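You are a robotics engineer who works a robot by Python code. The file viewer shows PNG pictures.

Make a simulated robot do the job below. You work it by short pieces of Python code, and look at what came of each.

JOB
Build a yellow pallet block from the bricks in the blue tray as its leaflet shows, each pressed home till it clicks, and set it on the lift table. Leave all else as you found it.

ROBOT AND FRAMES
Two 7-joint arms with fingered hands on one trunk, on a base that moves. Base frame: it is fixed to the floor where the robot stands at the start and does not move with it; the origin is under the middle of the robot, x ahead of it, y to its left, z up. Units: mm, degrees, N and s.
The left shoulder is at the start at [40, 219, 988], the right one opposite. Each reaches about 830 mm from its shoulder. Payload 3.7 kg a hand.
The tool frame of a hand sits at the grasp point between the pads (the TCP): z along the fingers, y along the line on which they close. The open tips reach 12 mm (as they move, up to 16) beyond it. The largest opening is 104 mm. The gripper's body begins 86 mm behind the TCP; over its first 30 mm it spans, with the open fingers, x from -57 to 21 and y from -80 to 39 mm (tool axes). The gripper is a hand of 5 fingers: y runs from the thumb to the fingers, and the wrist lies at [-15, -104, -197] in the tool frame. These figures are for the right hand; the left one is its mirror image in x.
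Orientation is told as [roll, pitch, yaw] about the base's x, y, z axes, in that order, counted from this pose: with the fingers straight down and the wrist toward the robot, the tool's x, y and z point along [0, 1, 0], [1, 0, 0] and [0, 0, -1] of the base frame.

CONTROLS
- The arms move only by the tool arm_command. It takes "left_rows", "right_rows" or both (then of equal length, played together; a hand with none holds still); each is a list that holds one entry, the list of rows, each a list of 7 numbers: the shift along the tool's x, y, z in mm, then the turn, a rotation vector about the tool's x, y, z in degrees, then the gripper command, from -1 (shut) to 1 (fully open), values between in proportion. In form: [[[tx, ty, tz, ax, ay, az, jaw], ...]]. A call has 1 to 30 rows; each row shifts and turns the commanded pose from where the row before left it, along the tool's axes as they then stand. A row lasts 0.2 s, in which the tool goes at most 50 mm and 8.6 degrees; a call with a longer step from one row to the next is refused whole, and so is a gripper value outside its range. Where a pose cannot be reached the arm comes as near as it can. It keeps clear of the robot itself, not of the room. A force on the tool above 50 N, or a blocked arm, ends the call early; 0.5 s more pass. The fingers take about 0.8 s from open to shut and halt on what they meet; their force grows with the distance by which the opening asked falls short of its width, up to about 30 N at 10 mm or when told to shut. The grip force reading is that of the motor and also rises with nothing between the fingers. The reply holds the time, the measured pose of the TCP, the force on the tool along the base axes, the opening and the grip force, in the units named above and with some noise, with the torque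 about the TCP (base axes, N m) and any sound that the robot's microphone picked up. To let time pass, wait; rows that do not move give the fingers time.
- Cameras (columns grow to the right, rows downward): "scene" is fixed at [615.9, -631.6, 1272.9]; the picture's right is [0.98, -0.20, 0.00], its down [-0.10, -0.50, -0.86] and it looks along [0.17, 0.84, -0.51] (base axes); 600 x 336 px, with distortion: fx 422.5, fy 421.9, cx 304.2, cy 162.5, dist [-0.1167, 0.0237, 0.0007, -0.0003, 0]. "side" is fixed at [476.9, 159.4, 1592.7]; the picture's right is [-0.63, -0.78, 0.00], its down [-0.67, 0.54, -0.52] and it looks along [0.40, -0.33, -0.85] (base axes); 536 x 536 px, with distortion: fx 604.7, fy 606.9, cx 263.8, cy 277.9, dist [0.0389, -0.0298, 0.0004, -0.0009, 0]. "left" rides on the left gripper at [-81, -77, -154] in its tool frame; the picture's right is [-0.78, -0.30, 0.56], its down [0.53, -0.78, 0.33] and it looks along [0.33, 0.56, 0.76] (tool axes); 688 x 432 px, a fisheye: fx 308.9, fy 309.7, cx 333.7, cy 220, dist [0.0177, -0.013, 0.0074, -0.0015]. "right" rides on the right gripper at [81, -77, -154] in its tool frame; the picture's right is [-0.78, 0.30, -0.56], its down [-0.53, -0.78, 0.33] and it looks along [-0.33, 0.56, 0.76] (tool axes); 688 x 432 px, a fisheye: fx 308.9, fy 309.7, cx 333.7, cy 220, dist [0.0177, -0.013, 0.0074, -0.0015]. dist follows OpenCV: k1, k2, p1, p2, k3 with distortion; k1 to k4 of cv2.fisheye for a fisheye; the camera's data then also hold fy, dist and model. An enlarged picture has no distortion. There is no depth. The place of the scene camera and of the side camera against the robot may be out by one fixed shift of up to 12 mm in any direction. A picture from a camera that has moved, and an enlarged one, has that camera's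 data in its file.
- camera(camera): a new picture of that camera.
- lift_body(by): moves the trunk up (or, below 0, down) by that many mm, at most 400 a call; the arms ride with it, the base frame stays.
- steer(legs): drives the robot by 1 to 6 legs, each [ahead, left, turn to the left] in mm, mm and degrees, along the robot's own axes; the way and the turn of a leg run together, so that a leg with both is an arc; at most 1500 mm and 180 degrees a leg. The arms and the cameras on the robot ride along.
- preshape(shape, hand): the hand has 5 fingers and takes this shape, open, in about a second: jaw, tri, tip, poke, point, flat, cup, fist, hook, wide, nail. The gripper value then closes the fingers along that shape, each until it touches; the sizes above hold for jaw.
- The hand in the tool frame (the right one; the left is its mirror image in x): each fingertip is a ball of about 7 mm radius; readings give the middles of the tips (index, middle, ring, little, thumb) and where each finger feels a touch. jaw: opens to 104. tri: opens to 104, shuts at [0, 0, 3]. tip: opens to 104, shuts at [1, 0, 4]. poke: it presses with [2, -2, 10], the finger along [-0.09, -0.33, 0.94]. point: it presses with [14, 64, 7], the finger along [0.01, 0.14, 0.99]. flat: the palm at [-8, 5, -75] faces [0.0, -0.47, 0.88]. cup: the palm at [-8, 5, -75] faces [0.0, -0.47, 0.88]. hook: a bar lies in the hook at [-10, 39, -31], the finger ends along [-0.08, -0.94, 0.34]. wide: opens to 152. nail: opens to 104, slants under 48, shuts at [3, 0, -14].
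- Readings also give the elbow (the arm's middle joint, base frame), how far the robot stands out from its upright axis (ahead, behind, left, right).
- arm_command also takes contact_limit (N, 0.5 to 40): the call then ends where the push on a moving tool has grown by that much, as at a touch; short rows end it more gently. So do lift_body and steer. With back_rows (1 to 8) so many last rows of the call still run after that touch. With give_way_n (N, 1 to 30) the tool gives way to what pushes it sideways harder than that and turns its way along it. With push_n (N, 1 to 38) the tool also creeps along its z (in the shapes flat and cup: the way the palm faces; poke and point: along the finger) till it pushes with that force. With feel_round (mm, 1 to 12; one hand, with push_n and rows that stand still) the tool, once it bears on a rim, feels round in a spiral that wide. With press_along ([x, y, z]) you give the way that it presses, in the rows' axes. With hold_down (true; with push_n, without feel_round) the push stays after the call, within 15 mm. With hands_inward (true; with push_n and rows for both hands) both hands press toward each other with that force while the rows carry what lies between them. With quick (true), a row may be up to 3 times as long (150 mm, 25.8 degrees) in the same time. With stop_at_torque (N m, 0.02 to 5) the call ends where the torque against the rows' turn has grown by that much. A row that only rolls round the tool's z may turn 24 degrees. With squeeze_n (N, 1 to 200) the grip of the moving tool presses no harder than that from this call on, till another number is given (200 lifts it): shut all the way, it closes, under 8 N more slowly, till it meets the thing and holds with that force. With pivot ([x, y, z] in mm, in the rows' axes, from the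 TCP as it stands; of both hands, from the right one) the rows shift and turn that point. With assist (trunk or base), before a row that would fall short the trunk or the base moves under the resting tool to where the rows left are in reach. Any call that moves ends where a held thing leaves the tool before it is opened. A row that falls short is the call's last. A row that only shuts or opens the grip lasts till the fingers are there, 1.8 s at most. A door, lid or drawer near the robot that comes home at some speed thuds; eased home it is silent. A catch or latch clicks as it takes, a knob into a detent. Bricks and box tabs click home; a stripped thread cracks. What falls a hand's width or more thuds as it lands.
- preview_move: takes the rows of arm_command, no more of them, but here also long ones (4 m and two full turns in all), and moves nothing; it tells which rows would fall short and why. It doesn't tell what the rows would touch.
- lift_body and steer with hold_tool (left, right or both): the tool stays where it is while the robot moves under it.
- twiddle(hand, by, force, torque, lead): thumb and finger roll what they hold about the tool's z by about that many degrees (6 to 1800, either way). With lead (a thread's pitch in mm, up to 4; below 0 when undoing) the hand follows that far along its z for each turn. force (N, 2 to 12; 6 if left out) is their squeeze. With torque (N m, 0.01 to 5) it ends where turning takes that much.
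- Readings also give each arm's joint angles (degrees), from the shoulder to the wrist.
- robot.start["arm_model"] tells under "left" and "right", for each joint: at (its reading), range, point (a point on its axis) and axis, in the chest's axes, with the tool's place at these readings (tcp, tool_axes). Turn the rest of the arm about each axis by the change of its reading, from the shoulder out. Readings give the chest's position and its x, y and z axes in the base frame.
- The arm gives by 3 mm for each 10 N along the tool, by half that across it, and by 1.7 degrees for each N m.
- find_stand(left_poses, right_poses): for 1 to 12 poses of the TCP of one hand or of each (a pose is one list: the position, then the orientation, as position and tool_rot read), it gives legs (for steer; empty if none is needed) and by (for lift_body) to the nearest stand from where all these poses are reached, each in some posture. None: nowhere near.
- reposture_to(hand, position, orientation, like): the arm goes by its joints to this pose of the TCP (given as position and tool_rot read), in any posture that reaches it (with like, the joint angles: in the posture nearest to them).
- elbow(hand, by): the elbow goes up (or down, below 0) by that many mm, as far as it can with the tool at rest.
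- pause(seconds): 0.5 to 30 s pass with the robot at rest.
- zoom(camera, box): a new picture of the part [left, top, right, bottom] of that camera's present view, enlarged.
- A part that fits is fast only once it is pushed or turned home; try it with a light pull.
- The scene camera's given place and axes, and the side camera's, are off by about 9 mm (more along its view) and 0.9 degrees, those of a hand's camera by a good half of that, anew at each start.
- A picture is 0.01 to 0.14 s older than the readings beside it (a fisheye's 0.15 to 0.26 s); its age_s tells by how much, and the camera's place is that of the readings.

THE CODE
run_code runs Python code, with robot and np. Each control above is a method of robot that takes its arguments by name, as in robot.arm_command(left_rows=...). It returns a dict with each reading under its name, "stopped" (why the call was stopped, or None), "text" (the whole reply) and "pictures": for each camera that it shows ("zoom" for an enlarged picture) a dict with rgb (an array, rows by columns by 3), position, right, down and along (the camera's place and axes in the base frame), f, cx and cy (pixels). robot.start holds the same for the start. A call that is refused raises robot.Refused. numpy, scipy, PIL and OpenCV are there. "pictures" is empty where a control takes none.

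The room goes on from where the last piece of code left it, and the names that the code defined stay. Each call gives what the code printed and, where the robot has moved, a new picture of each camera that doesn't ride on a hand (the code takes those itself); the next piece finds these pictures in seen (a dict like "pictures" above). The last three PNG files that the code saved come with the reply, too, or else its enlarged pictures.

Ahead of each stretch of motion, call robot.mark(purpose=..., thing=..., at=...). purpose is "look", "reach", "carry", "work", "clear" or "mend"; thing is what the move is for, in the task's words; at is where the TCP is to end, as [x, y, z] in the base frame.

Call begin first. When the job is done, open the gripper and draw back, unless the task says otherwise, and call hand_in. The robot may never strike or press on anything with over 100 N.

Request:
begin()

```text
The code runs in /workdir/runs/start0.
time_s: 0.0
left_position: [425.2, 173.1, 904.8]
left_tool_rot: [0.1, 0.1, 0.1]
left_contact_force: [-0.5, 0.9, -0.4]
left_ft_torque: [-0.04, 0.03, -0.01]
left_gripper_width: 103.9
left_gripper_force: 0.0
left_shape: jaw
left_fingertips: [[-5.5, 58.1, 3.6], [11.2, 58.8, 4.8], [28.3, 59.9, 0.3], [42.9, 57.4, -19.1], [0.6, -58.9, 2.0]]
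left_joint angles: [72.4, 41.6, -42.4, 128.1, 60.8, -115.2, 63.0]
left_elbow: [279.3, 417.6, 929.3]
right_position: [507.1, -188.7, 906.4]
right_tool_rot: [0.0, 0.1, 0.0]
right_contact_force: [0.0, -1.0, -0.4]
right_ft_torque: [0.0, 0.03, 0.05]
right_gripper_width: 103.4
right_gripper_force: 0.0
right_shape: jaw
right_fingertips: [[5.9, 57.9, 2.7], [-10.4, 59.1, 3.7], [-28.0, 59.2, 0.5], [-43.2, 57.2, -18.9], [0.4, -58.9, 2.1]]
right_joint angles: [65.6, 31.2, -31.7, 111.1, 44.9, -115.2, 42.0]
right_elbow: [298.9, -376.3, 887.9]
trunk travel left (down, up): [-225.0, 246.0]
robot x, y, heading: [-0.1, -2.4, -0.1]
stands out: [582.0, 428.0, 496.0, 450.0]
chest position: [-0.7, 1.0, 987.5]
chest axes: [[1.0, 0.0, -0.0016], [0.0, 1.0, -0.0001], [0.0016, 0.0001, 1.0]]
at 0 s; pictures: scene, side
```

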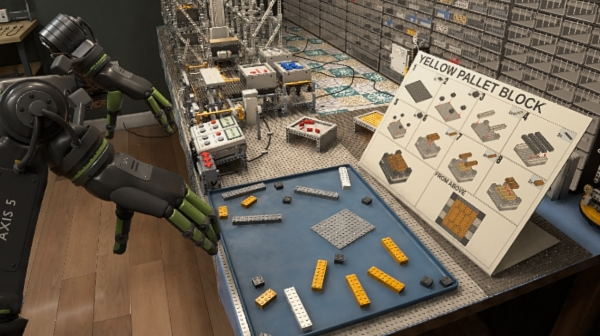

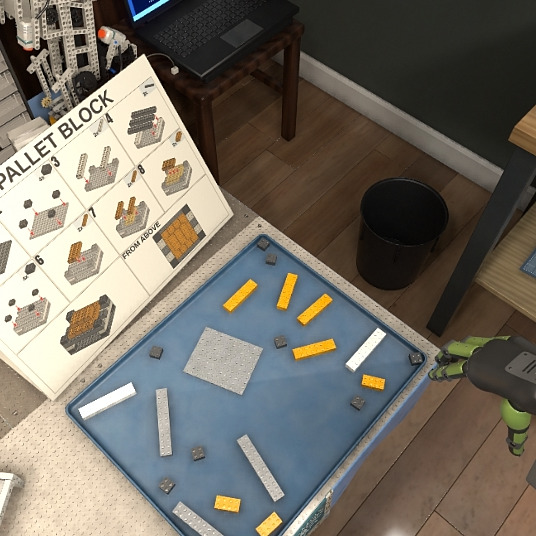

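```python
print(robot.start.keys())
print(robot.start['arm_model'])
from PIL import Image
def save(p,name): Image.fromarray(p['rgb']).save(name)
r=robot.zoom(camera='scene',box=[350,40,600,280]); save(r['pictures']['zoom'],'a.png')
print(r['text']); print({k:v for k,v in r['pictures']['zoom'].items() if k!='rgb'}, r['pictures']['zoom']['rgb'].shape)
r=robot.zoom(camera='side',box=[0,50,240,400]); save(r['pictures']['zoom'],'b.png')
r=robot.zoom(camera='side',box=[50,220,440,536]); save(r['pictures']['zoom'],'c.png')
```

```text
dict_keys(['stopped', 'text', 'time_s', 'left_position', 'left_tool_rot', 'left_contact_force', 'left_ft_torque', 'left_gripper_width', 'left_gripper_force', 'left_shape', 'left_fingertips', 'left_joint angles', 'left_elbow', 'right_position', 'right_tool_rot', 'right_contact_force', 'right_ft_torque', 'right_gripper_width', 'right_gripper_force', 'right_shape', 'right_fingertips', 'right_joint angles', 'right_elbow', 'trunk travel left (down, up)', 'robot x, y, heading', 'stands out', 'chest position', 'chest axes', 'pictures', 'arm_model'])
{'left': {'at': [72.41, 41.56, -42.37, 128.08, 60.82, -115.23, 63.01], 'range': [[-66.0, 170.0], [-23.0, 147.0], [-147.0, 147.0], [2.0, 144.0], [-164.0, 164.0], [-115.0, 115.0], [-172.0, 172.0]], 'point': [[38.5, 150.5, 0.7], [38.5, 219.0, 0.7], [106.4, 282.2, -20.7], [277.8, 419.4, -59.3], [303.6, 348.1, -0.7], [317.6, 187.6, 116.2], [350.8, 187.6, 72.4]], 'axis': [[0.0, -1.0, -0.0001], [0.3007, -0.0001, 0.9537], [-0.7136, -0.6635, 0.2249], [0.2648, -0.5527, -0.7902], [-0.0705, 0.8062, -0.5875], [-0.7105, -0.4539, -0.5377], [-0.6033, -0.0003, 0.7975]], 'slides': [False, False, False, False, False, False, False], 'tcp': [422.5, 172.6, -80.8], 'tool_axes': [[-0.0003, 1.0, 0.0002], [1.0, 0.0003, 0.0018], [0.0018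, 0.0002, -1.0]]}, 'right': {'at': [65.58, 31.19, -31.7, 111.05, 44.87, -115.24, 42.03], 'range': [[-66.0, 170.0], [-23.0, 147.0], [-147.0, 147.0], [2.0, 144.0], [-164.0, 164.0], [-115.0, 115.0], [-172.0, 172.0]], 'point': [[38.5, -150.7, 0.6], [38.5, -219.3, 0.6], [112.6, -268.5, -32.9], [297.7, -374.5, -97.9], [342.6, -324.2, -29.9], [398.1, -203.7, 118.5], [431.3, -203.7, 74.7]], 'axis': [[0.0, -1.0, -0.0001], [-0.412, 0.0001, -0.9112], [0.7794, -0.5179, -0.3525], [-0.185, -0.7279, 0.6603], [0.2786, 0.6055, 0.7455], [0.5338, -0.7429, 0.4039], [0.6034, 0.0, -0.7974]], 'slides': [False, False, False, False, False, False, False], 'tcp': [502.9, -188.7, -78.5], 'tool_axes': [[0.0002, 1.0, 0.0001], [1.0, -0.0002, 0.002], [0.002, 0.0001, -1.0]]}}
1.29 times; it has an f, cx and cy of its own
{'position': array([ 615.9, -631.6, 1272.9]), 'right': array([ 0.9799, -0.1996,  0.    ]), 'down': array([-0.1016, -0.499 , -0.8606]), 'along': array([ 0.1718,  0.8433, -0.5092]), 'f': 544.5, 'cx': 159.2, 'cy': 169.7, 'age_s': 0.031} (332, 600, 3)
at 0 s; pictures: a.png, b.png, c.png
```

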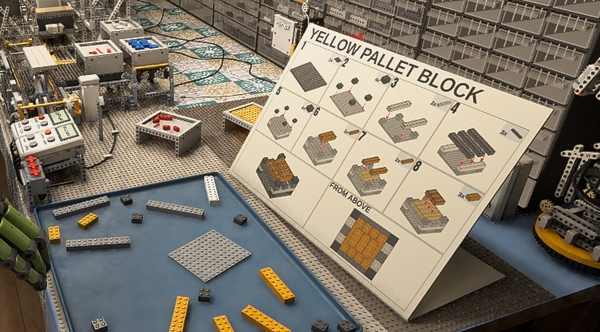

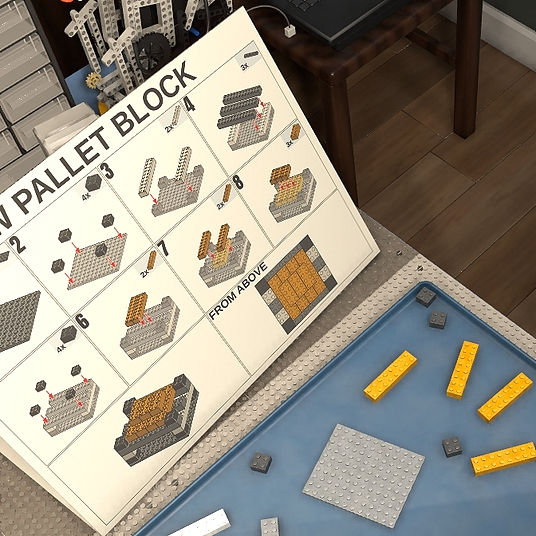

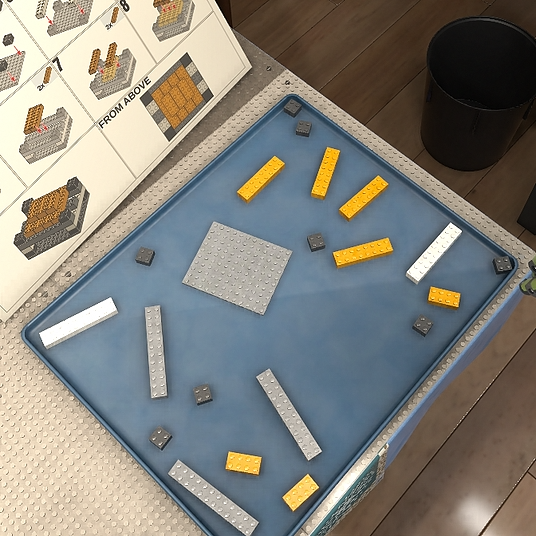

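```python
import cv2
def Z(cam,box):
    return robot.zoom(camera=cam,box=[int(b) for b in box])['pictures']['zoom']
def zc(cam,cx,cy,h):
    if cam=='side': return Z(cam,[cx-h,cy-h,cx+h,cy+h])
    return Z(cam,[cx-h*600/336,cy-h,cx+h*600/336,cy+h])
ims=[zc('side',x,y,45)['rgb'] for x,y in [(45,208),(99,165),(147,118),(45,305)]]
Image.fromarray(np.vstack([np.hstack(ims[:2]),np.hstack(ims[2:])])).save('a.png')
ims=[zc('side',x,y,45)['rgb'] for x,y in [(83,260),(130,215),(176,172),(88,325)]]
Image.fromarray(np.vstack([np.hstack(ims[:2]),np.hstack(ims[2:])])).save('b.png')
p=zc('side',180,235,45);save(p,'c.png')
```

```text
at 0 s; pictures: a.png, b.png, c.png
```

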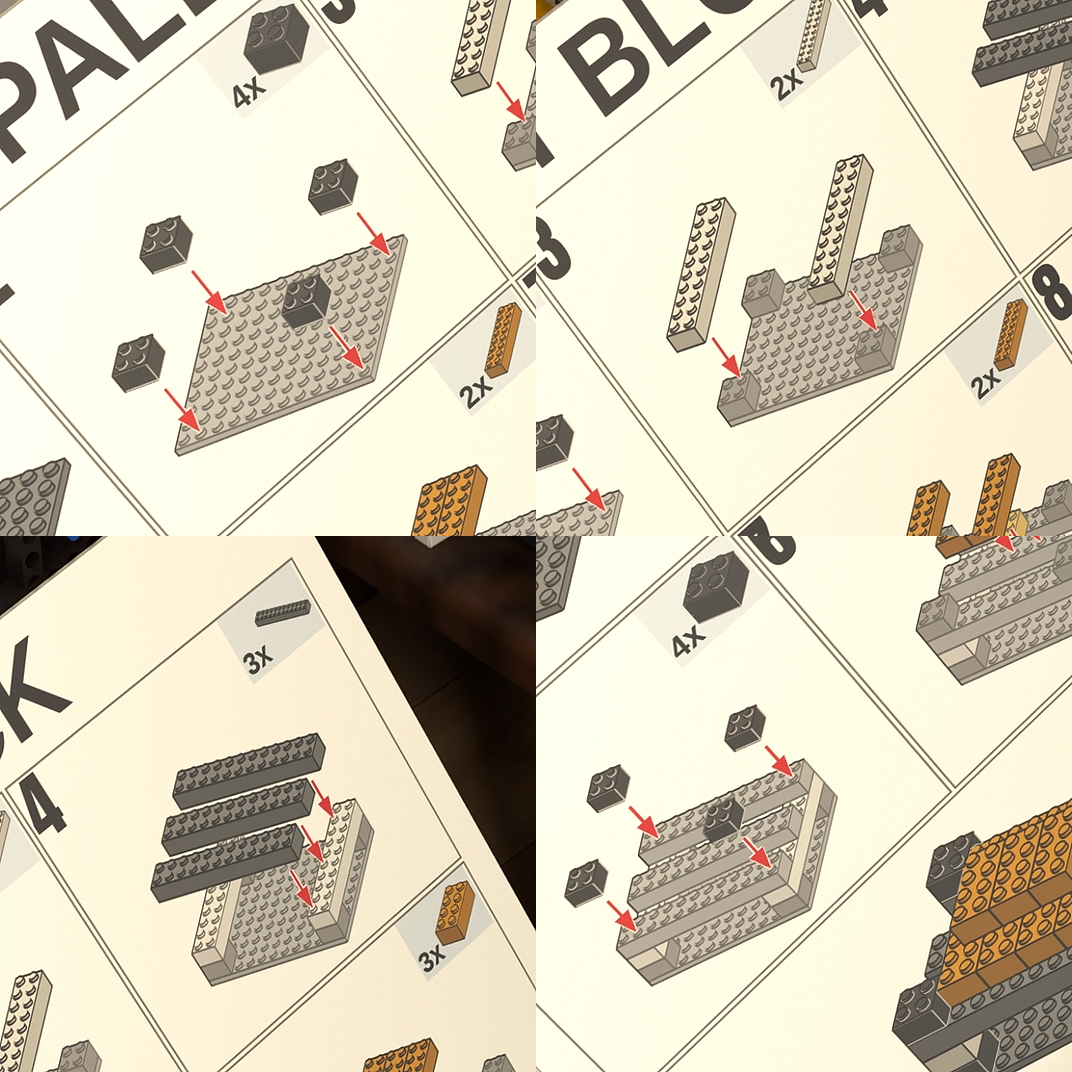

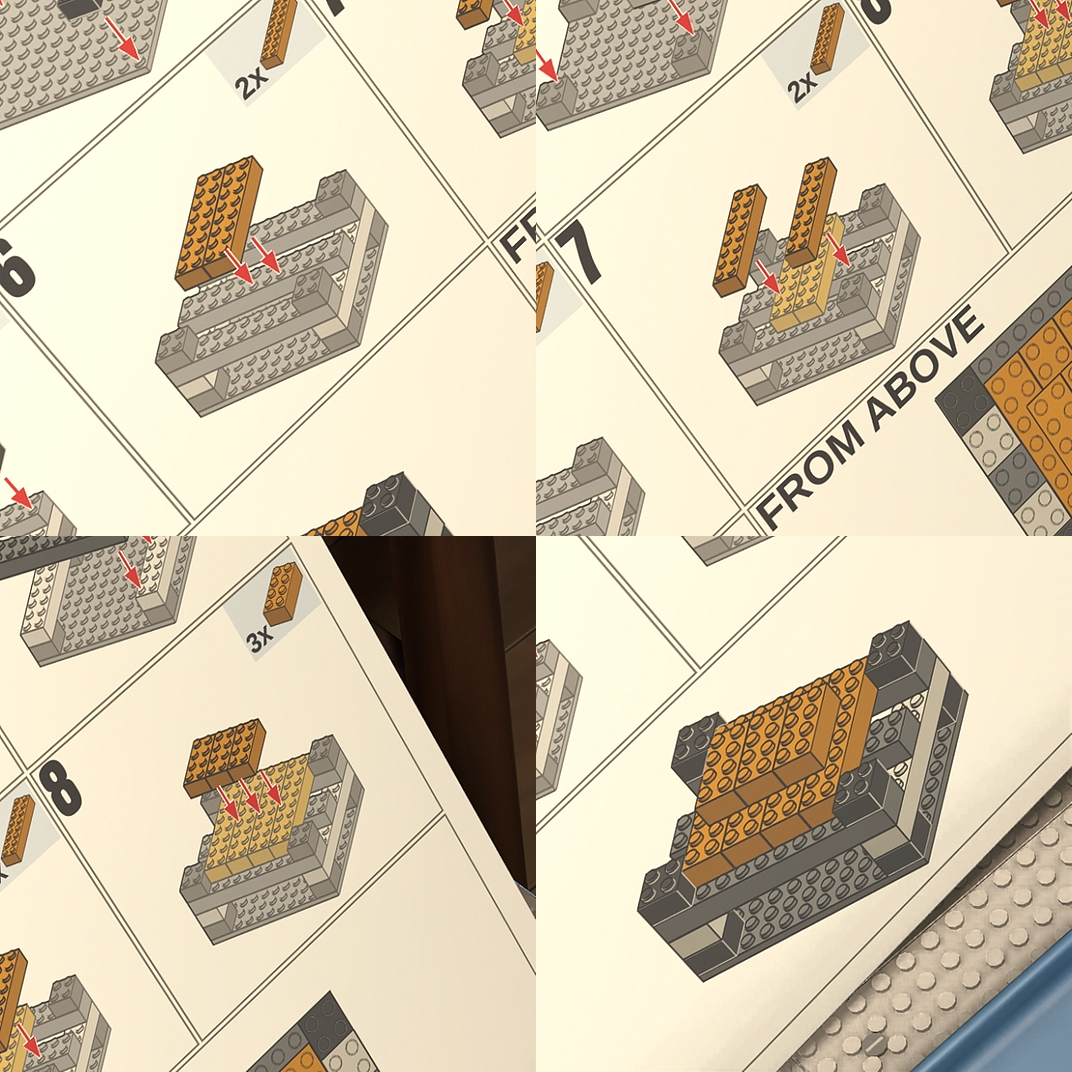

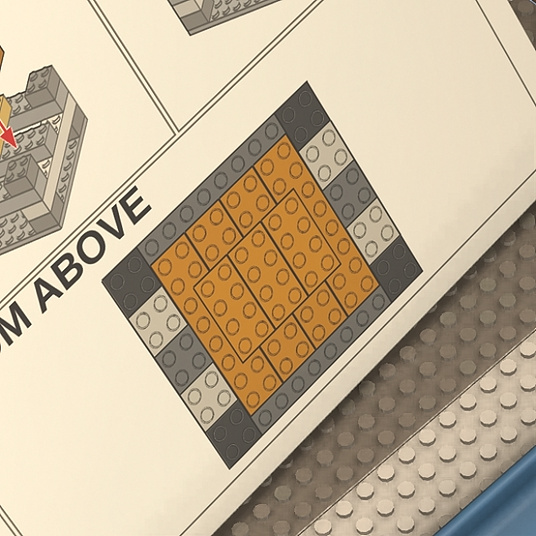

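```python
ims=[zc('scene',x,y,28)['rgb'] for x,y in [(425,92),(455,108),(490,125),(535,148),(462,215),(398,165)]]
Image.fromarray(np.vstack([np.hstack(ims[:2]),np.hstack(ims[2:4]),np.hstack(ims[4:])])).save('a.png')
p=zc('side',180,235,45)
src=np.float32([[102,280],[307,81],[423,271],[230,469]])
dst=np.float32([[60,60],[60+720,60],[780,660],[60,660]])
H=cv2.getPerspectiveTransform(src,dst)
Image.fromarray(cv2.warpPerspective(p['rgb'],H,(840,720),flags=cv2.INTER_CUBIC)).save('b.png')
ims=[zc('scene',x,y,56)['rgb'] for x,y in [(260,130),(250,60),(350,120),(250,170)]]
Image.fromarray(np.vstack([np.hstack(ims[:2]),np.hstack(ims[2:4])])).save('c.png')
```

```text
at 0 s; pictures: a.png, b.png, c.png
```

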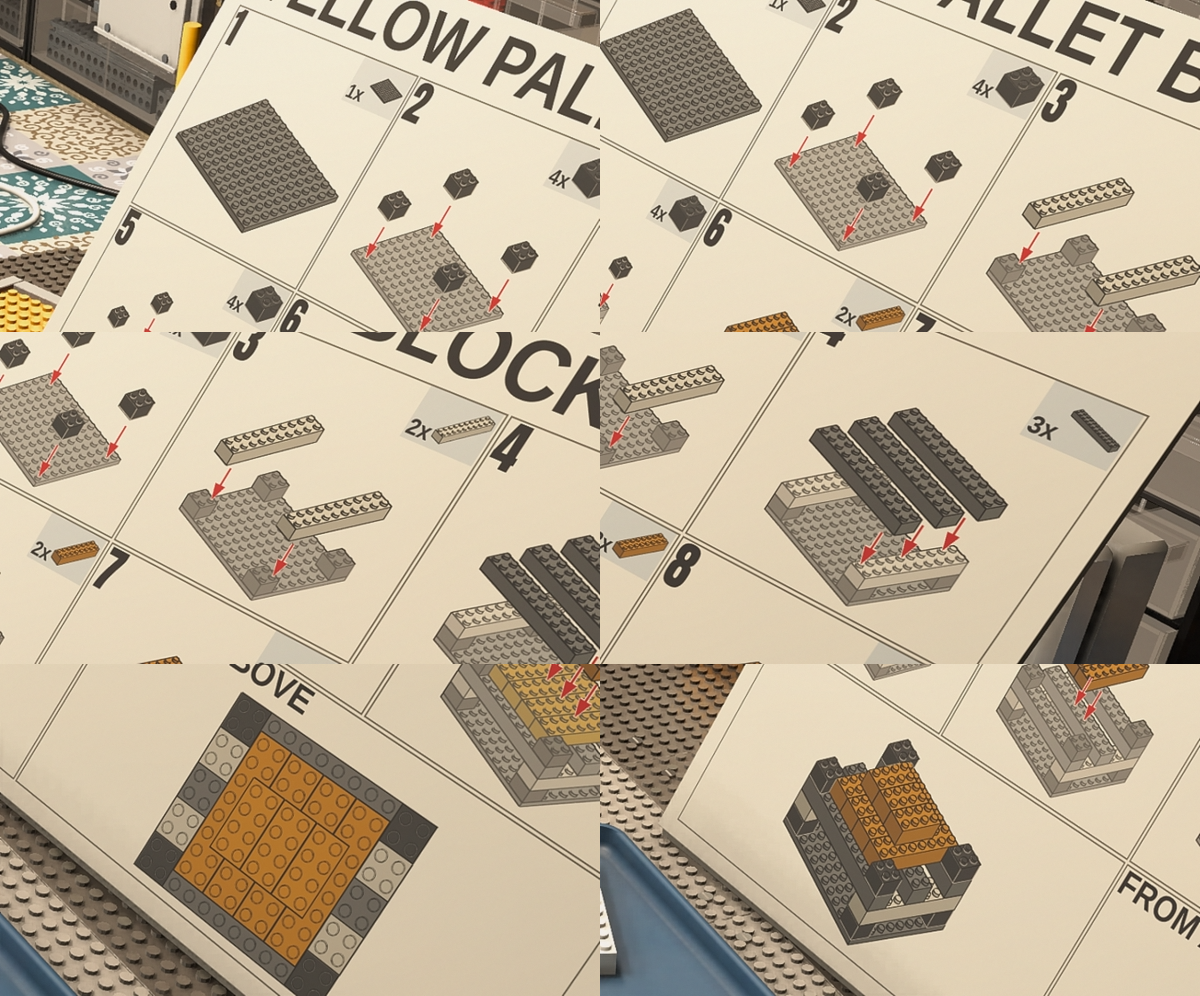

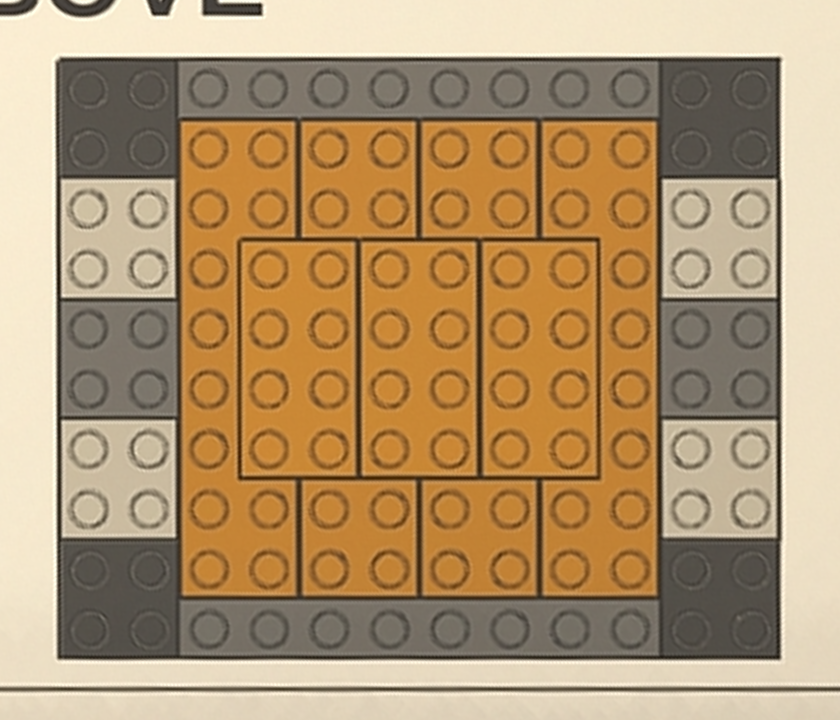

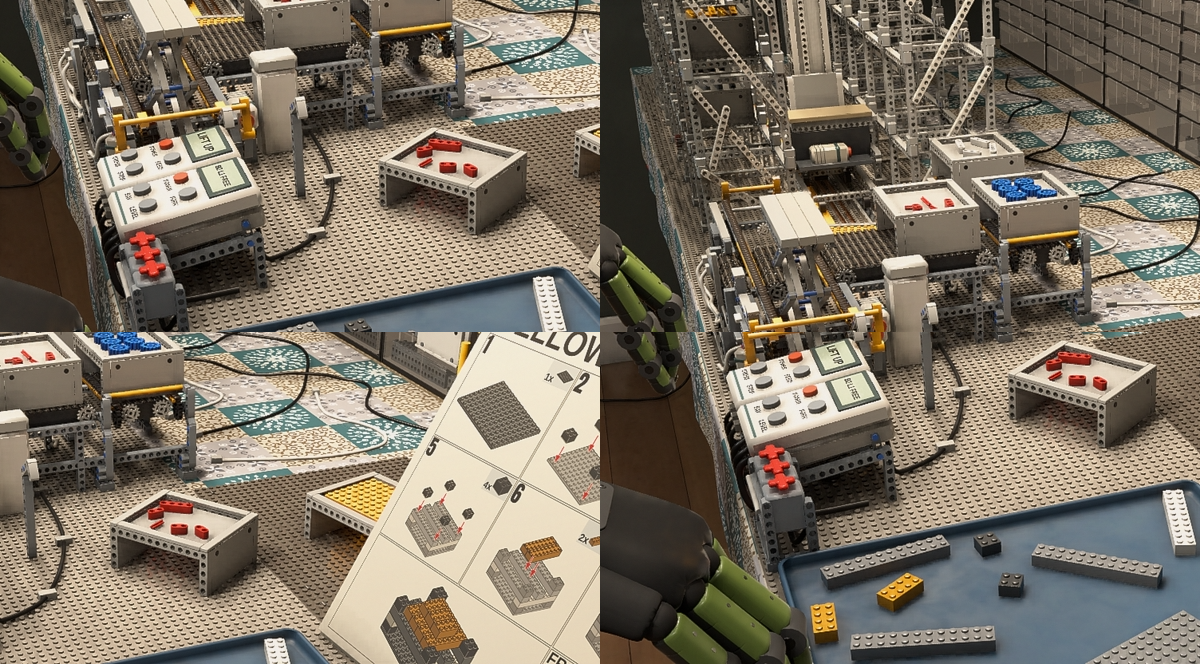

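```python
ims=[zc('scene',x,y,28)['rgb'] for x,y in [(215,85),(218,135),(215,45),(215,110)]]
Image.fromarray(np.vstack([np.hstack(ims[:2]),np.hstack(ims[2:4])])).save('a.png')
ims=[zc('side',x,y,45)['rgb'] for x,y in [(223,360),(290,300),(380,365),(140,420)]]
Image.fromarray(np.vstack([np.hstack(ims[:2]),np.hstack(ims[2:])])).save('b.png')
ims=[zc('scene',x,y,42)['rgb'] for x,y in [(270,205),(350,215),(300,295),(400,275)]]
Image.fromarray(np.vstack([np.hstack(ims[:2]),np.hstack(ims[2:4])])).save('c.png')
```

```text
Traceback (most recent call last):
  File "code4", line 5, in <module>
    ims=[zc('scene',x,y,42)['rgb'] for x,y in [(270,205),(350,215),(300,295),(400,275)]]
         ~~^^^^^^^^^^^^^^^^
  File "code2", line 6, in zc
    return Z(cam,[cx-h*600/336,cy-h,cx+h*600/336,cy+h])
  File "code2", line 3, in Z
    return robot.zoom(camera=cam,box=[int(b) for b in box])['pictures']['zoom']
           ~~~~~~~~~~^^^^^^^^^^^^^^^^^^^^^^^^^^^^^^^^^^^^^^
Refused: 337 is not a number from 0 to 336
at 0 s; pictures: a.png, b.png
```

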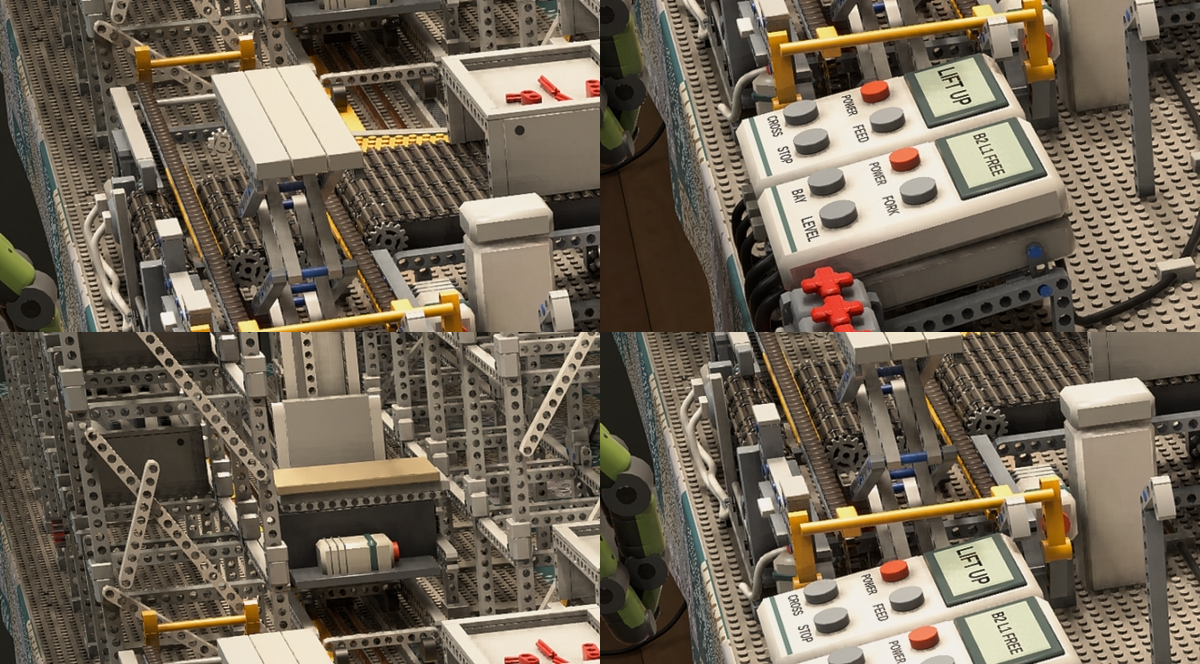

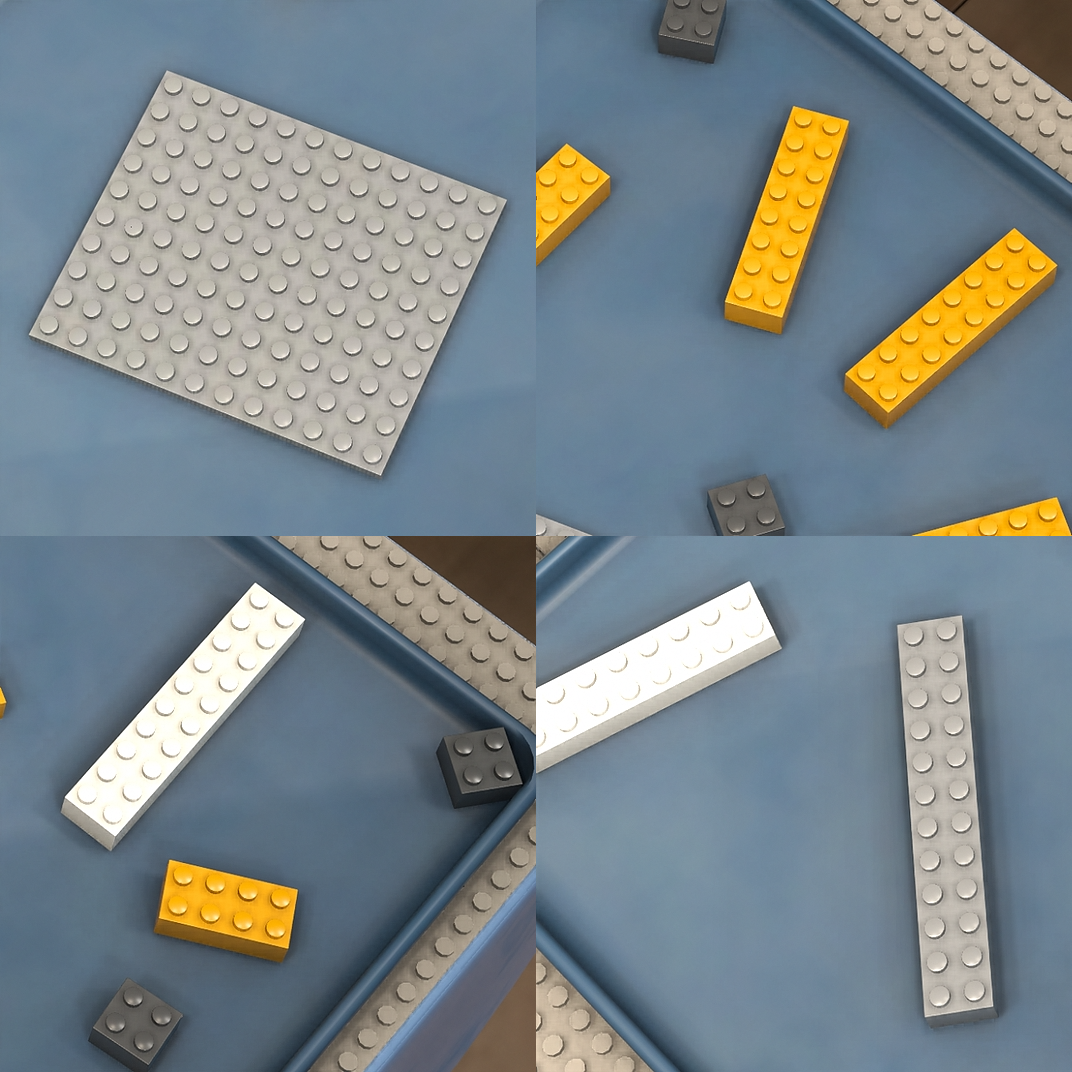

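```python
lib = r'''
import numpy as np, cv2, pickle
from PIL import Image, ImageDraw
from scipy.spatial.transform import Rotation as Rot
from scipy.optimize import least_squares
from scipy import ndimage as ndi
SZ={'scene':(600,336),'side':(536,536),'left':(688,432),'right':(688,432)}
def save(p,name):
    Image.fromarray(p['rgb'] if isinstance(p,dict) else p).save(name)
def Z(cam,box):
    p=robot.zoom(camera=cam,box=[int(round(b)) for b in box])['pictures']['zoom']; p['cam']=cam; return p
def zc(cam,cx,cy,mag=6):
    W,H=SZ[cam]; w=W/mag/2; h=H/mag/2
    cx=min(max(cx,w),W-w); cy=min(max(cy,h),H-h)
    return Z(cam,[cx-w,cy-h,cx+w,cy+h])
def Rc(p): return np.array([p['right'],p['down'],p['along']],float)
def ray0(p,u,v):
    d=np.array([(u-p['cx'])/p['f'],(v-p['cy'])/p['f'],1.0])@Rc(p); return np.array(p['position'],float),d/np.linalg.norm(d)
def tri(rays):
    A=np.zeros((3,3));b=np.zeros(3)
    for o,d in rays:
        M=np.eye(3)-np.outer(d,d);A+=M;b+=M@o
    X=np.linalg.solve(A,b)
    return X,[float(np.linalg.norm(np.cross(X-o,d))) for o,d in rays]
'''
exec(lib)
np.set_printoptions(precision=2,suppress=True,linewidth=160)
pa=zc('side',223,360); pb=zc('scene',343,228)
for p in (pa,pb): print({k:v for k,v in p.items() if k!='rgb'},p['rgb'].shape)
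print({k:v for k,v in robot.start['pictures']['side'].items() if k!='rgb'})
save(pa,'a.png'); save(cv2.resize(pb['rgb'],None,fx=2,fy=2,interpolation=cv2.INTER_CUBIC),'b.png')
```

```text
{'position': array([ 476.9,  159.4, 1592.7]), 'right': array([-0.63, -0.78,  0.  ]), 'down': array([-0.67,  0.54, -0.52]), 'along': array([ 0.4 , -0.33, -0.85]), 'f': 3606.4, 'cx': 510.9, 'cy': -219.3, 'age_s': 0.044, 'cam': 'side'} (536, 536, 3)
{'position': array([ 615.9, -631.6, 1272.9]), 'right': array([ 0.98, -0.2 ,  0.  ]), 'down': array([-0.1 , -0.5 , -0.86]), 'along': array([ 0.17,  0.84, -0.51]), 'f': 2459.5, 'cx': 71.5, 'cy': -218.7, 'age_s': 0.031, 'cam': 'scene'} (332, 600, 3)
{'position': array([ 476.9,  159.4, 1592.7]), 'right': array([-0.63, -0.78,  0.  ]), 'down': array([-0.67,  0.54, -0.52]), 'along': array([ 0.4 , -0.33, -0.85]), 'f': 604.7, 'cx': 263.8, 'cy': 277.9, 'fy': 606.9, 'dist': array([ 0.04, -0.03,  0.  , -0.  ,  0.  ]), 'model': 'radial', 'age_s': 0.044}
at 0 s; pictures: a.png, b.png
```

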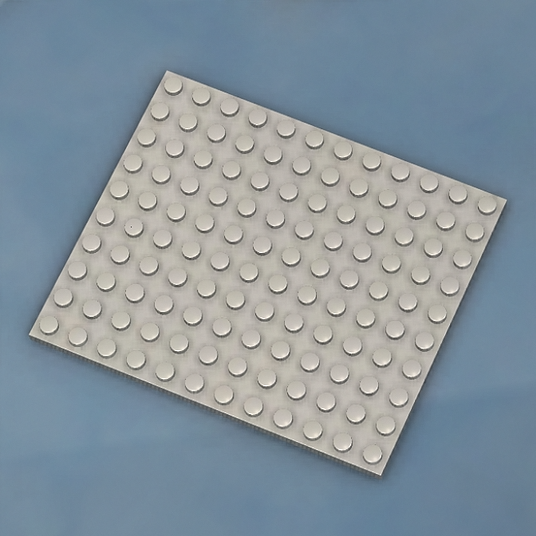

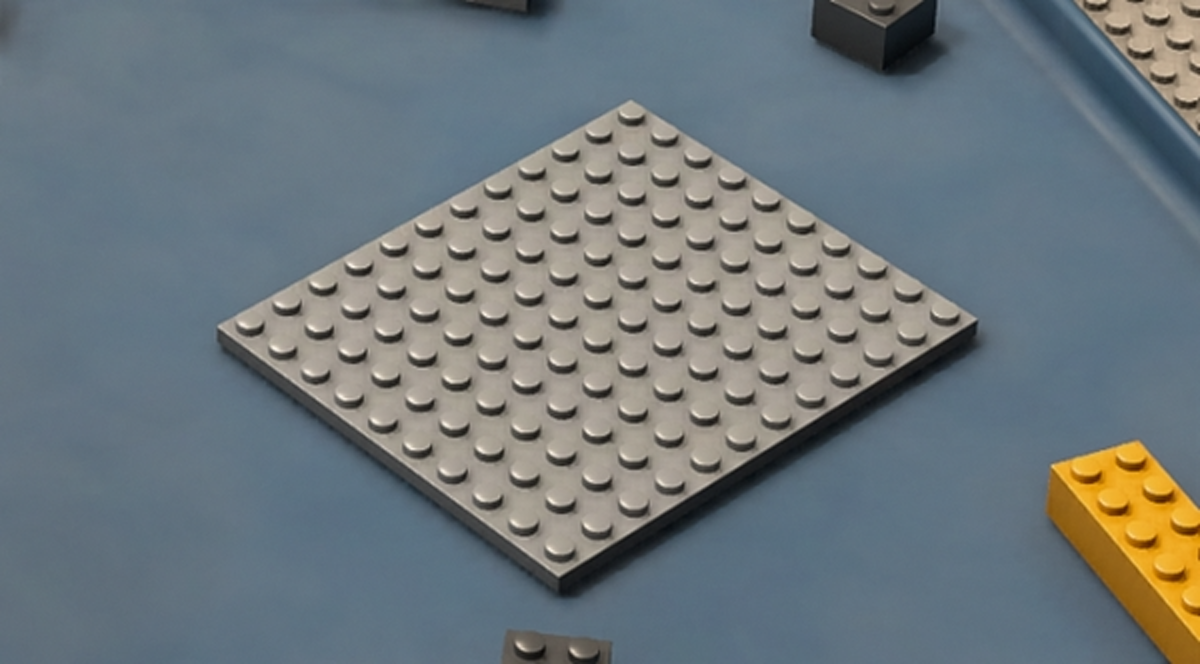

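```python
A=[(166,70),(507,200),(382,474),(29,334)]
B=[(978,319),(560,576),(217,328),(631,99)]
P=[]
for a,b in zip(A,B):
    X,e=tri([ray0(pa,*a),ray0(pb,(b[0]+.5)/2-.5,(b[1]+.5)/2-.5)]);P.append(X);print(X,e)
P=np.array(P);print([np.linalg.norm(P[i]-P[(i+1)%4]) for i in range(4)])
lib2=r'''
def mosaic(cam,box,mag=6):
    W,H=SZ[cam]; w=W/mag; h=H/mag
    nx=int(np.ceil((box[2]-box[0])/(w*0.85))); ny=int(np.ceil((box[3]-box[1])/(h*0.85)))
    xs=np.linspace(box[0]+w/2,box[2]-w/2,nx) if nx>1 else [(box[0]+box[2])/2]
    ys=np.linspace(box[1]+h/2,box[3]-h/2,ny) if ny>1 else [(box[1]+box[3])/2]
    ps=[zc(cam,x,y,mag) for x in xs for y in ys]
    f=float(np.median([p['f'] for p in ps]))
    lo=np.min([[-p['cx']/p['f'],-p['cy']/p['f']] for p in ps],0); hi=np.max([[(p['rgb'].shape[1]-1-p['cx'])/p['f'],(p['rgb'].shape[0]-1-p['cy'])/p['f']] for p in ps],0)
    cx,cy=-lo*f; Wm,Hm=((hi-lo)*f).astype(int)+1
    acc=np.zeros((Hm,Wm,3),np.float32); wt=np.zeros((Hm,Wm),np.float32)
    for p in ps:
        s=f/p['f']; M=np.array([[s,0,cx-s*p['cx']],[0,s,cy-s*p['cy']]])
        hh,ww=p['rgb'].shape[:2]
        yy,xx=np.mgrid[:hh,:ww]; w_=np.clip(np.minimum(np.minimum(xx,ww-1-xx),np.minimum(yy,hh-1-yy))-2,0,40).astype(np.float32)
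        w2=cv2.warpAffine(w_,M,(Wm,Hm)); acc+=cv2.warpAffine(p['rgb'].astype(np.float32),M,(Wm,Hm),flags=cv2.INTER_CUBIC)*w2[...,None]; wt+=w2
    q=dict(ps[0]); q.update(rgb=np.clip(acc/np.maximum(wt,1e-6)[...,None],0,255).astype(np.uint8),f=f,cx=cx,cy=cy); return q
'''
exec(lib2)
ms=mosaic('side',[55,225,440,536]); mc=mosaic('scene',[200,155,470,336])
print(ms['rgb'].shape,mc['rgb'].shape)
save(cv2.resize(ms['rgb'],None,fx=.5,fy=.5,interpolation=cv2.INTER_AREA),'a.png'); save(mc,'b.png')
```

```text
[871.22 -36.86 749.52] [6.936666784386712, 6.936666784386659]
[786.54 -82.65 749.71] [7.192919995125511, 7.192919995125832]
[748.09 -12.62 748.94] [6.634487066639911, 6.634487066639979]
[832.73  33.55 748.98] [6.632038626783108, 6.632038626783503]
[np.float64(96.27096492892375), np.float64(79.89953106184674), np.float64(96.41242448273412), np.float64(80.242504298037)]
(1862, 2311, 3) (1079, 1632, 3)
at 0 s; pictures: a.png, b.png
```

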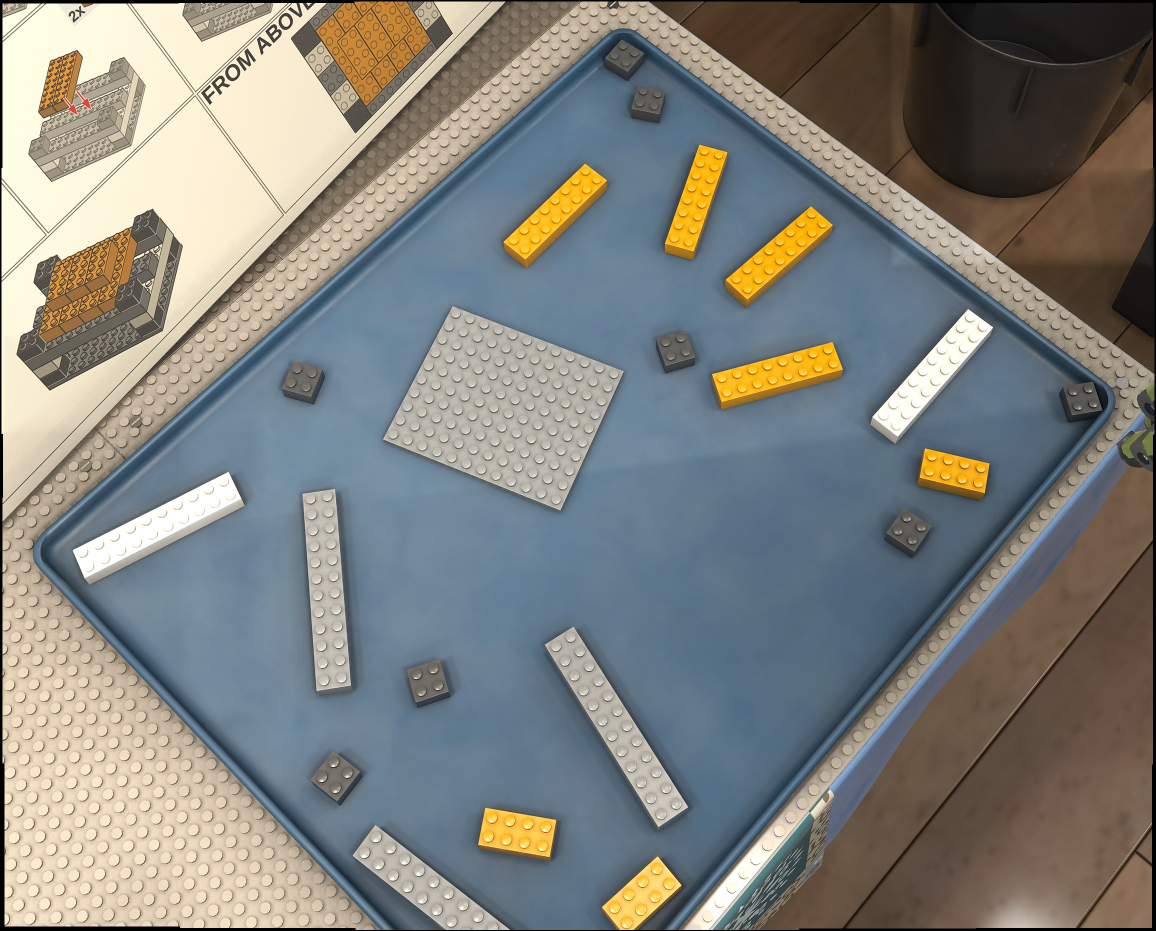

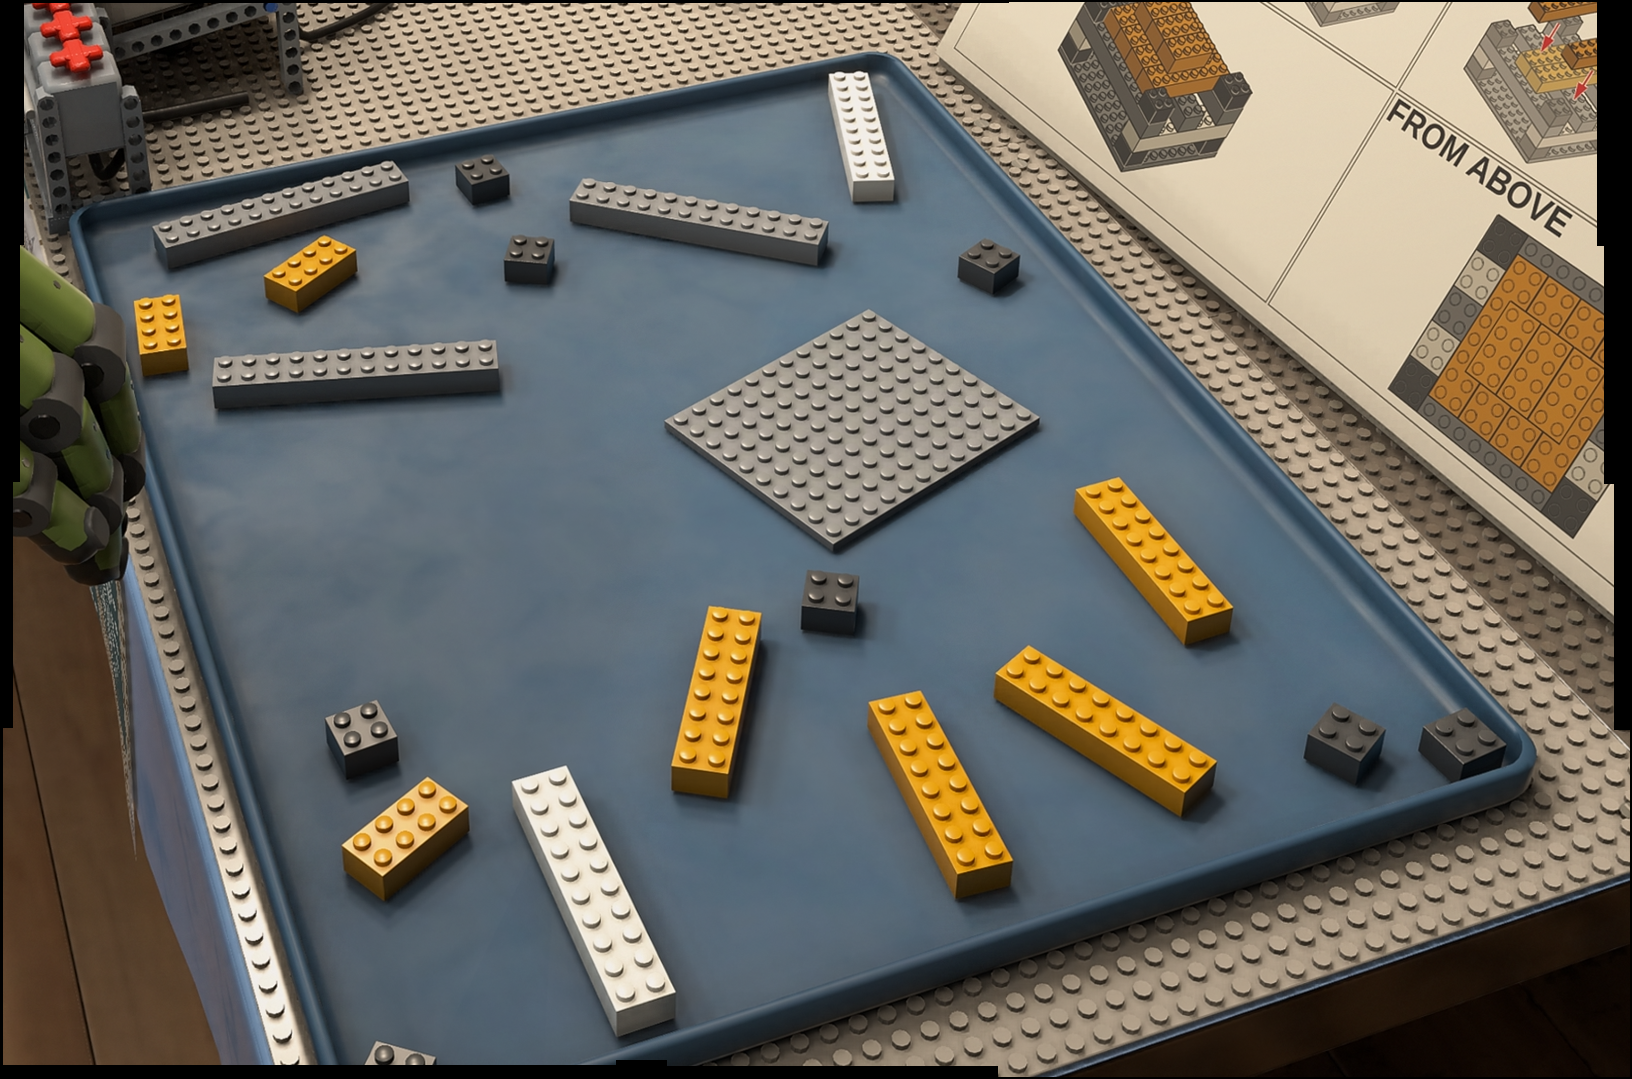

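```python
import time
S={'Y8a':[(585,164),(607,180),(525,257),(503,241)],'Y8b':[(700,145),(727,152),(694,250),(666,243)],'Y8c':[(811,207),(832,224),(745,296),(726,280)],
'Y8d':[(833,342),(843,365),(721,400),(712,375)],'W1':[(968,309),(993,326),(895,434),(872,418)],'W2':[(229,472),(241,495),(85,575),(73,550)],
'G1':[(303,493),(335,489),(351,684),(316,689)],'G2':[(573,627),(688,805),(659,823),(545,644)],'Y4a':[(925,449),(990,462),(985,490),(920,476)],
'Y4b':[(485,808),(556,820),(551,853),(480,841)],'Y4c':[(657,857),(681,881),(627,928),(603,903)],'P':[(453,306),(624,371),(561,508),(384,438)],
'D1':[(622,40),(644,54),(627,71),(605,57)],'D2':[(636,85),(665,88),(662,113),(632,110)],'D3':[(656,337),(686,331),(695,357),(665,364)],'D4':[(293,360),(324,368),(313,395),(282,386)],
'D5':[(1065,386),(1096,381),(1104,409),(1073,414)],'D6':[(904,508),(932,524),(914,549),(886,533)],'D7':[(407,666),(441,658),(450,690),(415,699)],'D8':[(334,751),(362,772),(339,798),(311,777)]}
C={'Y8a':[(1075,488),(1120,477),(1232,606),(1187,621)],'Y8b':[(996,671),(1029,646),(1217,762),(1185,791)],'Y8c':[(868,701),(920,690),(1012,861),(957,874)],
'Y8d':[(708,606),(761,612),(728,771),(672,766)],'W1':[(512,779),(567,766),(675,992),(616,1008)],'W2':[(829,73),(867,71),(894,179),(853,181)],
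'G1':[(570,198),(584,179),(829,221),(819,243)],'G2':[(214,357),(496,340),(499,366),(213,385)],'G3':[(153,226),(394,161),(409,179),(168,247)],
'Y4a':[(343,847),(428,777),(469,806),(383,876)],'Y4b':[(265,273),(325,235),(357,250),(297,290)],'Y4c':[(134,299),(179,294),(187,345),(141,351)],'P':[(868,309),(1040,420),(833,546),(665,424)]}
DIM={n:({'Y8':(8,2),'Y4':(4,2)}.get(n[:2]) or {'W':(10,2),'G':(12,2),'D':(2,2),'P':(12,10)}[n[0]]) for n in list(S)+['G3']}
lib3=r'''
def Rz(a): 
    a=np.radians(a); return np.array([[np.cos(a),-np.sin(a),0],[np.sin(a),np.cos(a),0],[0,0,1]])
def HT(n): return 3.2 if n=='P' else 9.6
def proj(cam,X):
    # cam: (pos,R(rows right,down,along),f,cx,cy)
    Y=(X-cam[0])@cam[1].T
    return np.stack([cam[2]*Y[...,0]/Y[...,2]+cam[3],cam[2]*Y[...,1]/Y[...,2]+cam[4]],-1)
def orth(R):
    U,_,V=np.linalg.svd(R); return U@V
def camfix(p,d):
    return (np.array(p['position'])+d[:3], orth(Rc(p))@Rot.from_rotvec(np.radians(d[3:6])).as_matrix().T, p['f'],p['cx'],p['cy'])
def backp(cam,uv,z):
    uv=np.atleast_2d(uv).astype(float); d=np.c_[(uv[:,0]-cam[3])/cam[2],(uv[:,1]-cam[4])/cam[2],np.ones(len(uv))]@cam[1]
    return cam[0]+d*((z-cam[0][2])/d[:,2])[:,None]
def topc(n,q,z0):
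    a,b=DIM[n]; a=a*4-.1;b=b*4-.1
    return np.array([[a,b,0],[-a,b,0],[-a,-b,0],[a,-b,0]])@Rz(q[2]).T+[q[0],q[1],z0+HT(n)]
'''
exec(lib3)
z0=746.
obs=[];Q={}
for im,D,sc in ((ms,S,2),(mc,C,1)):
    cam=camfix(im,np.zeros(6))
    for n,c in D.items():
        uv=(np.array(c)+.5)*sc-.5; X=backp(cam,uv,z0+HT(n)); m=X.mean(0)
        if n not in Q:
            e=[X[1]-X[0]+X[2]-X[3],X[2]-X[1]+X[3]-X[0]]; e=max(e,key=np.linalg.norm)
            Q[n]=np.array([m[0],m[1],np.degrees(np.arctan2(e[1],e[0]))])
        T=topc(n,Q[n],z0); T=T-T.mean(0)
        idx=[np.argmin(np.linalg.norm(X-m-t,axis=1)) for t in T]
        obs.append((0 if im is ms else 1,n,uv[idx]))
names=list(Q)
def res(x):
    cams=[camfix(ms,x[:6]),camfix(mc,x[6:12])];r=[]
    for k,n,uv in obs:
        i=names.index(n); r.append((proj(cams[k],topc(n,x[13+3*i:16+3*i],x[12]))-uv).ravel()/1.5)
    r.append(x[:12]/np.array([5,5,5,.5,.5,.5]*2))
    return np.concatenate(r)
x0=np.r_[np.zeros(12),z0,np.concatenate([Q[n] for n in names])]
s=least_squares(res,x0,loss='soft_l1');x=s.x
print(x[:6],x[6:12],x[12],np.sqrt(np.mean(s.fun**2)))
for i,n in enumerate(names): Q[n]=x[13+3*i:16+3*i].copy(); print(n,Q[n])
CF={'side':x[:6].copy(),'scene':x[6:12].copy()}; z0=x[12]
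```

```text
[ 2.33  1.91  5.03 -0.09 -0.46  0.3 ] [-2.33 -1.91 -5.03  0.71 -0.06  0.08] 753.3704031155331 1.1959464523751067
Y8a [ 883.15 -108.17   99.75]
Y8b [ 842.87 -172.19  123.98]
Y8c [ 790.06 -184.57   94.74]
Y8d [ 739.07 -138.89   67.8 ]
W1 [ 690.32 -200.21   99.45]
W2 [864.25 146.67  80.99]
G1 [787.97 100.52 150.53]
G2 [653.15  33.36 174.55]
Y4a [ 645.49 -172.23 -142.46]
Y4b [ 643.31   95.5  -137.25]
Y4c [588.86  69.07  92.75]
P [ 812.58  -22.55 -151.1 ]
D1 [ 938.71 -199.15 -166.92]
D2 [ 907.47 -191.43  134.58]
D3 [ 781.37 -107.2  -113.42]
D4 [ 885.25   49.87 -144.32]
D5 [ 632.61 -249.09 -120.38]
D6 [ 637.2  -133.81  106.15]
D7 [ 722.28   87.97 -112.68]
D8 [ 712.61  144.86 -165.07]
G3 [636.58 136.26  16.36]
at 0 s; pictures: none, as the robot has not moved
```

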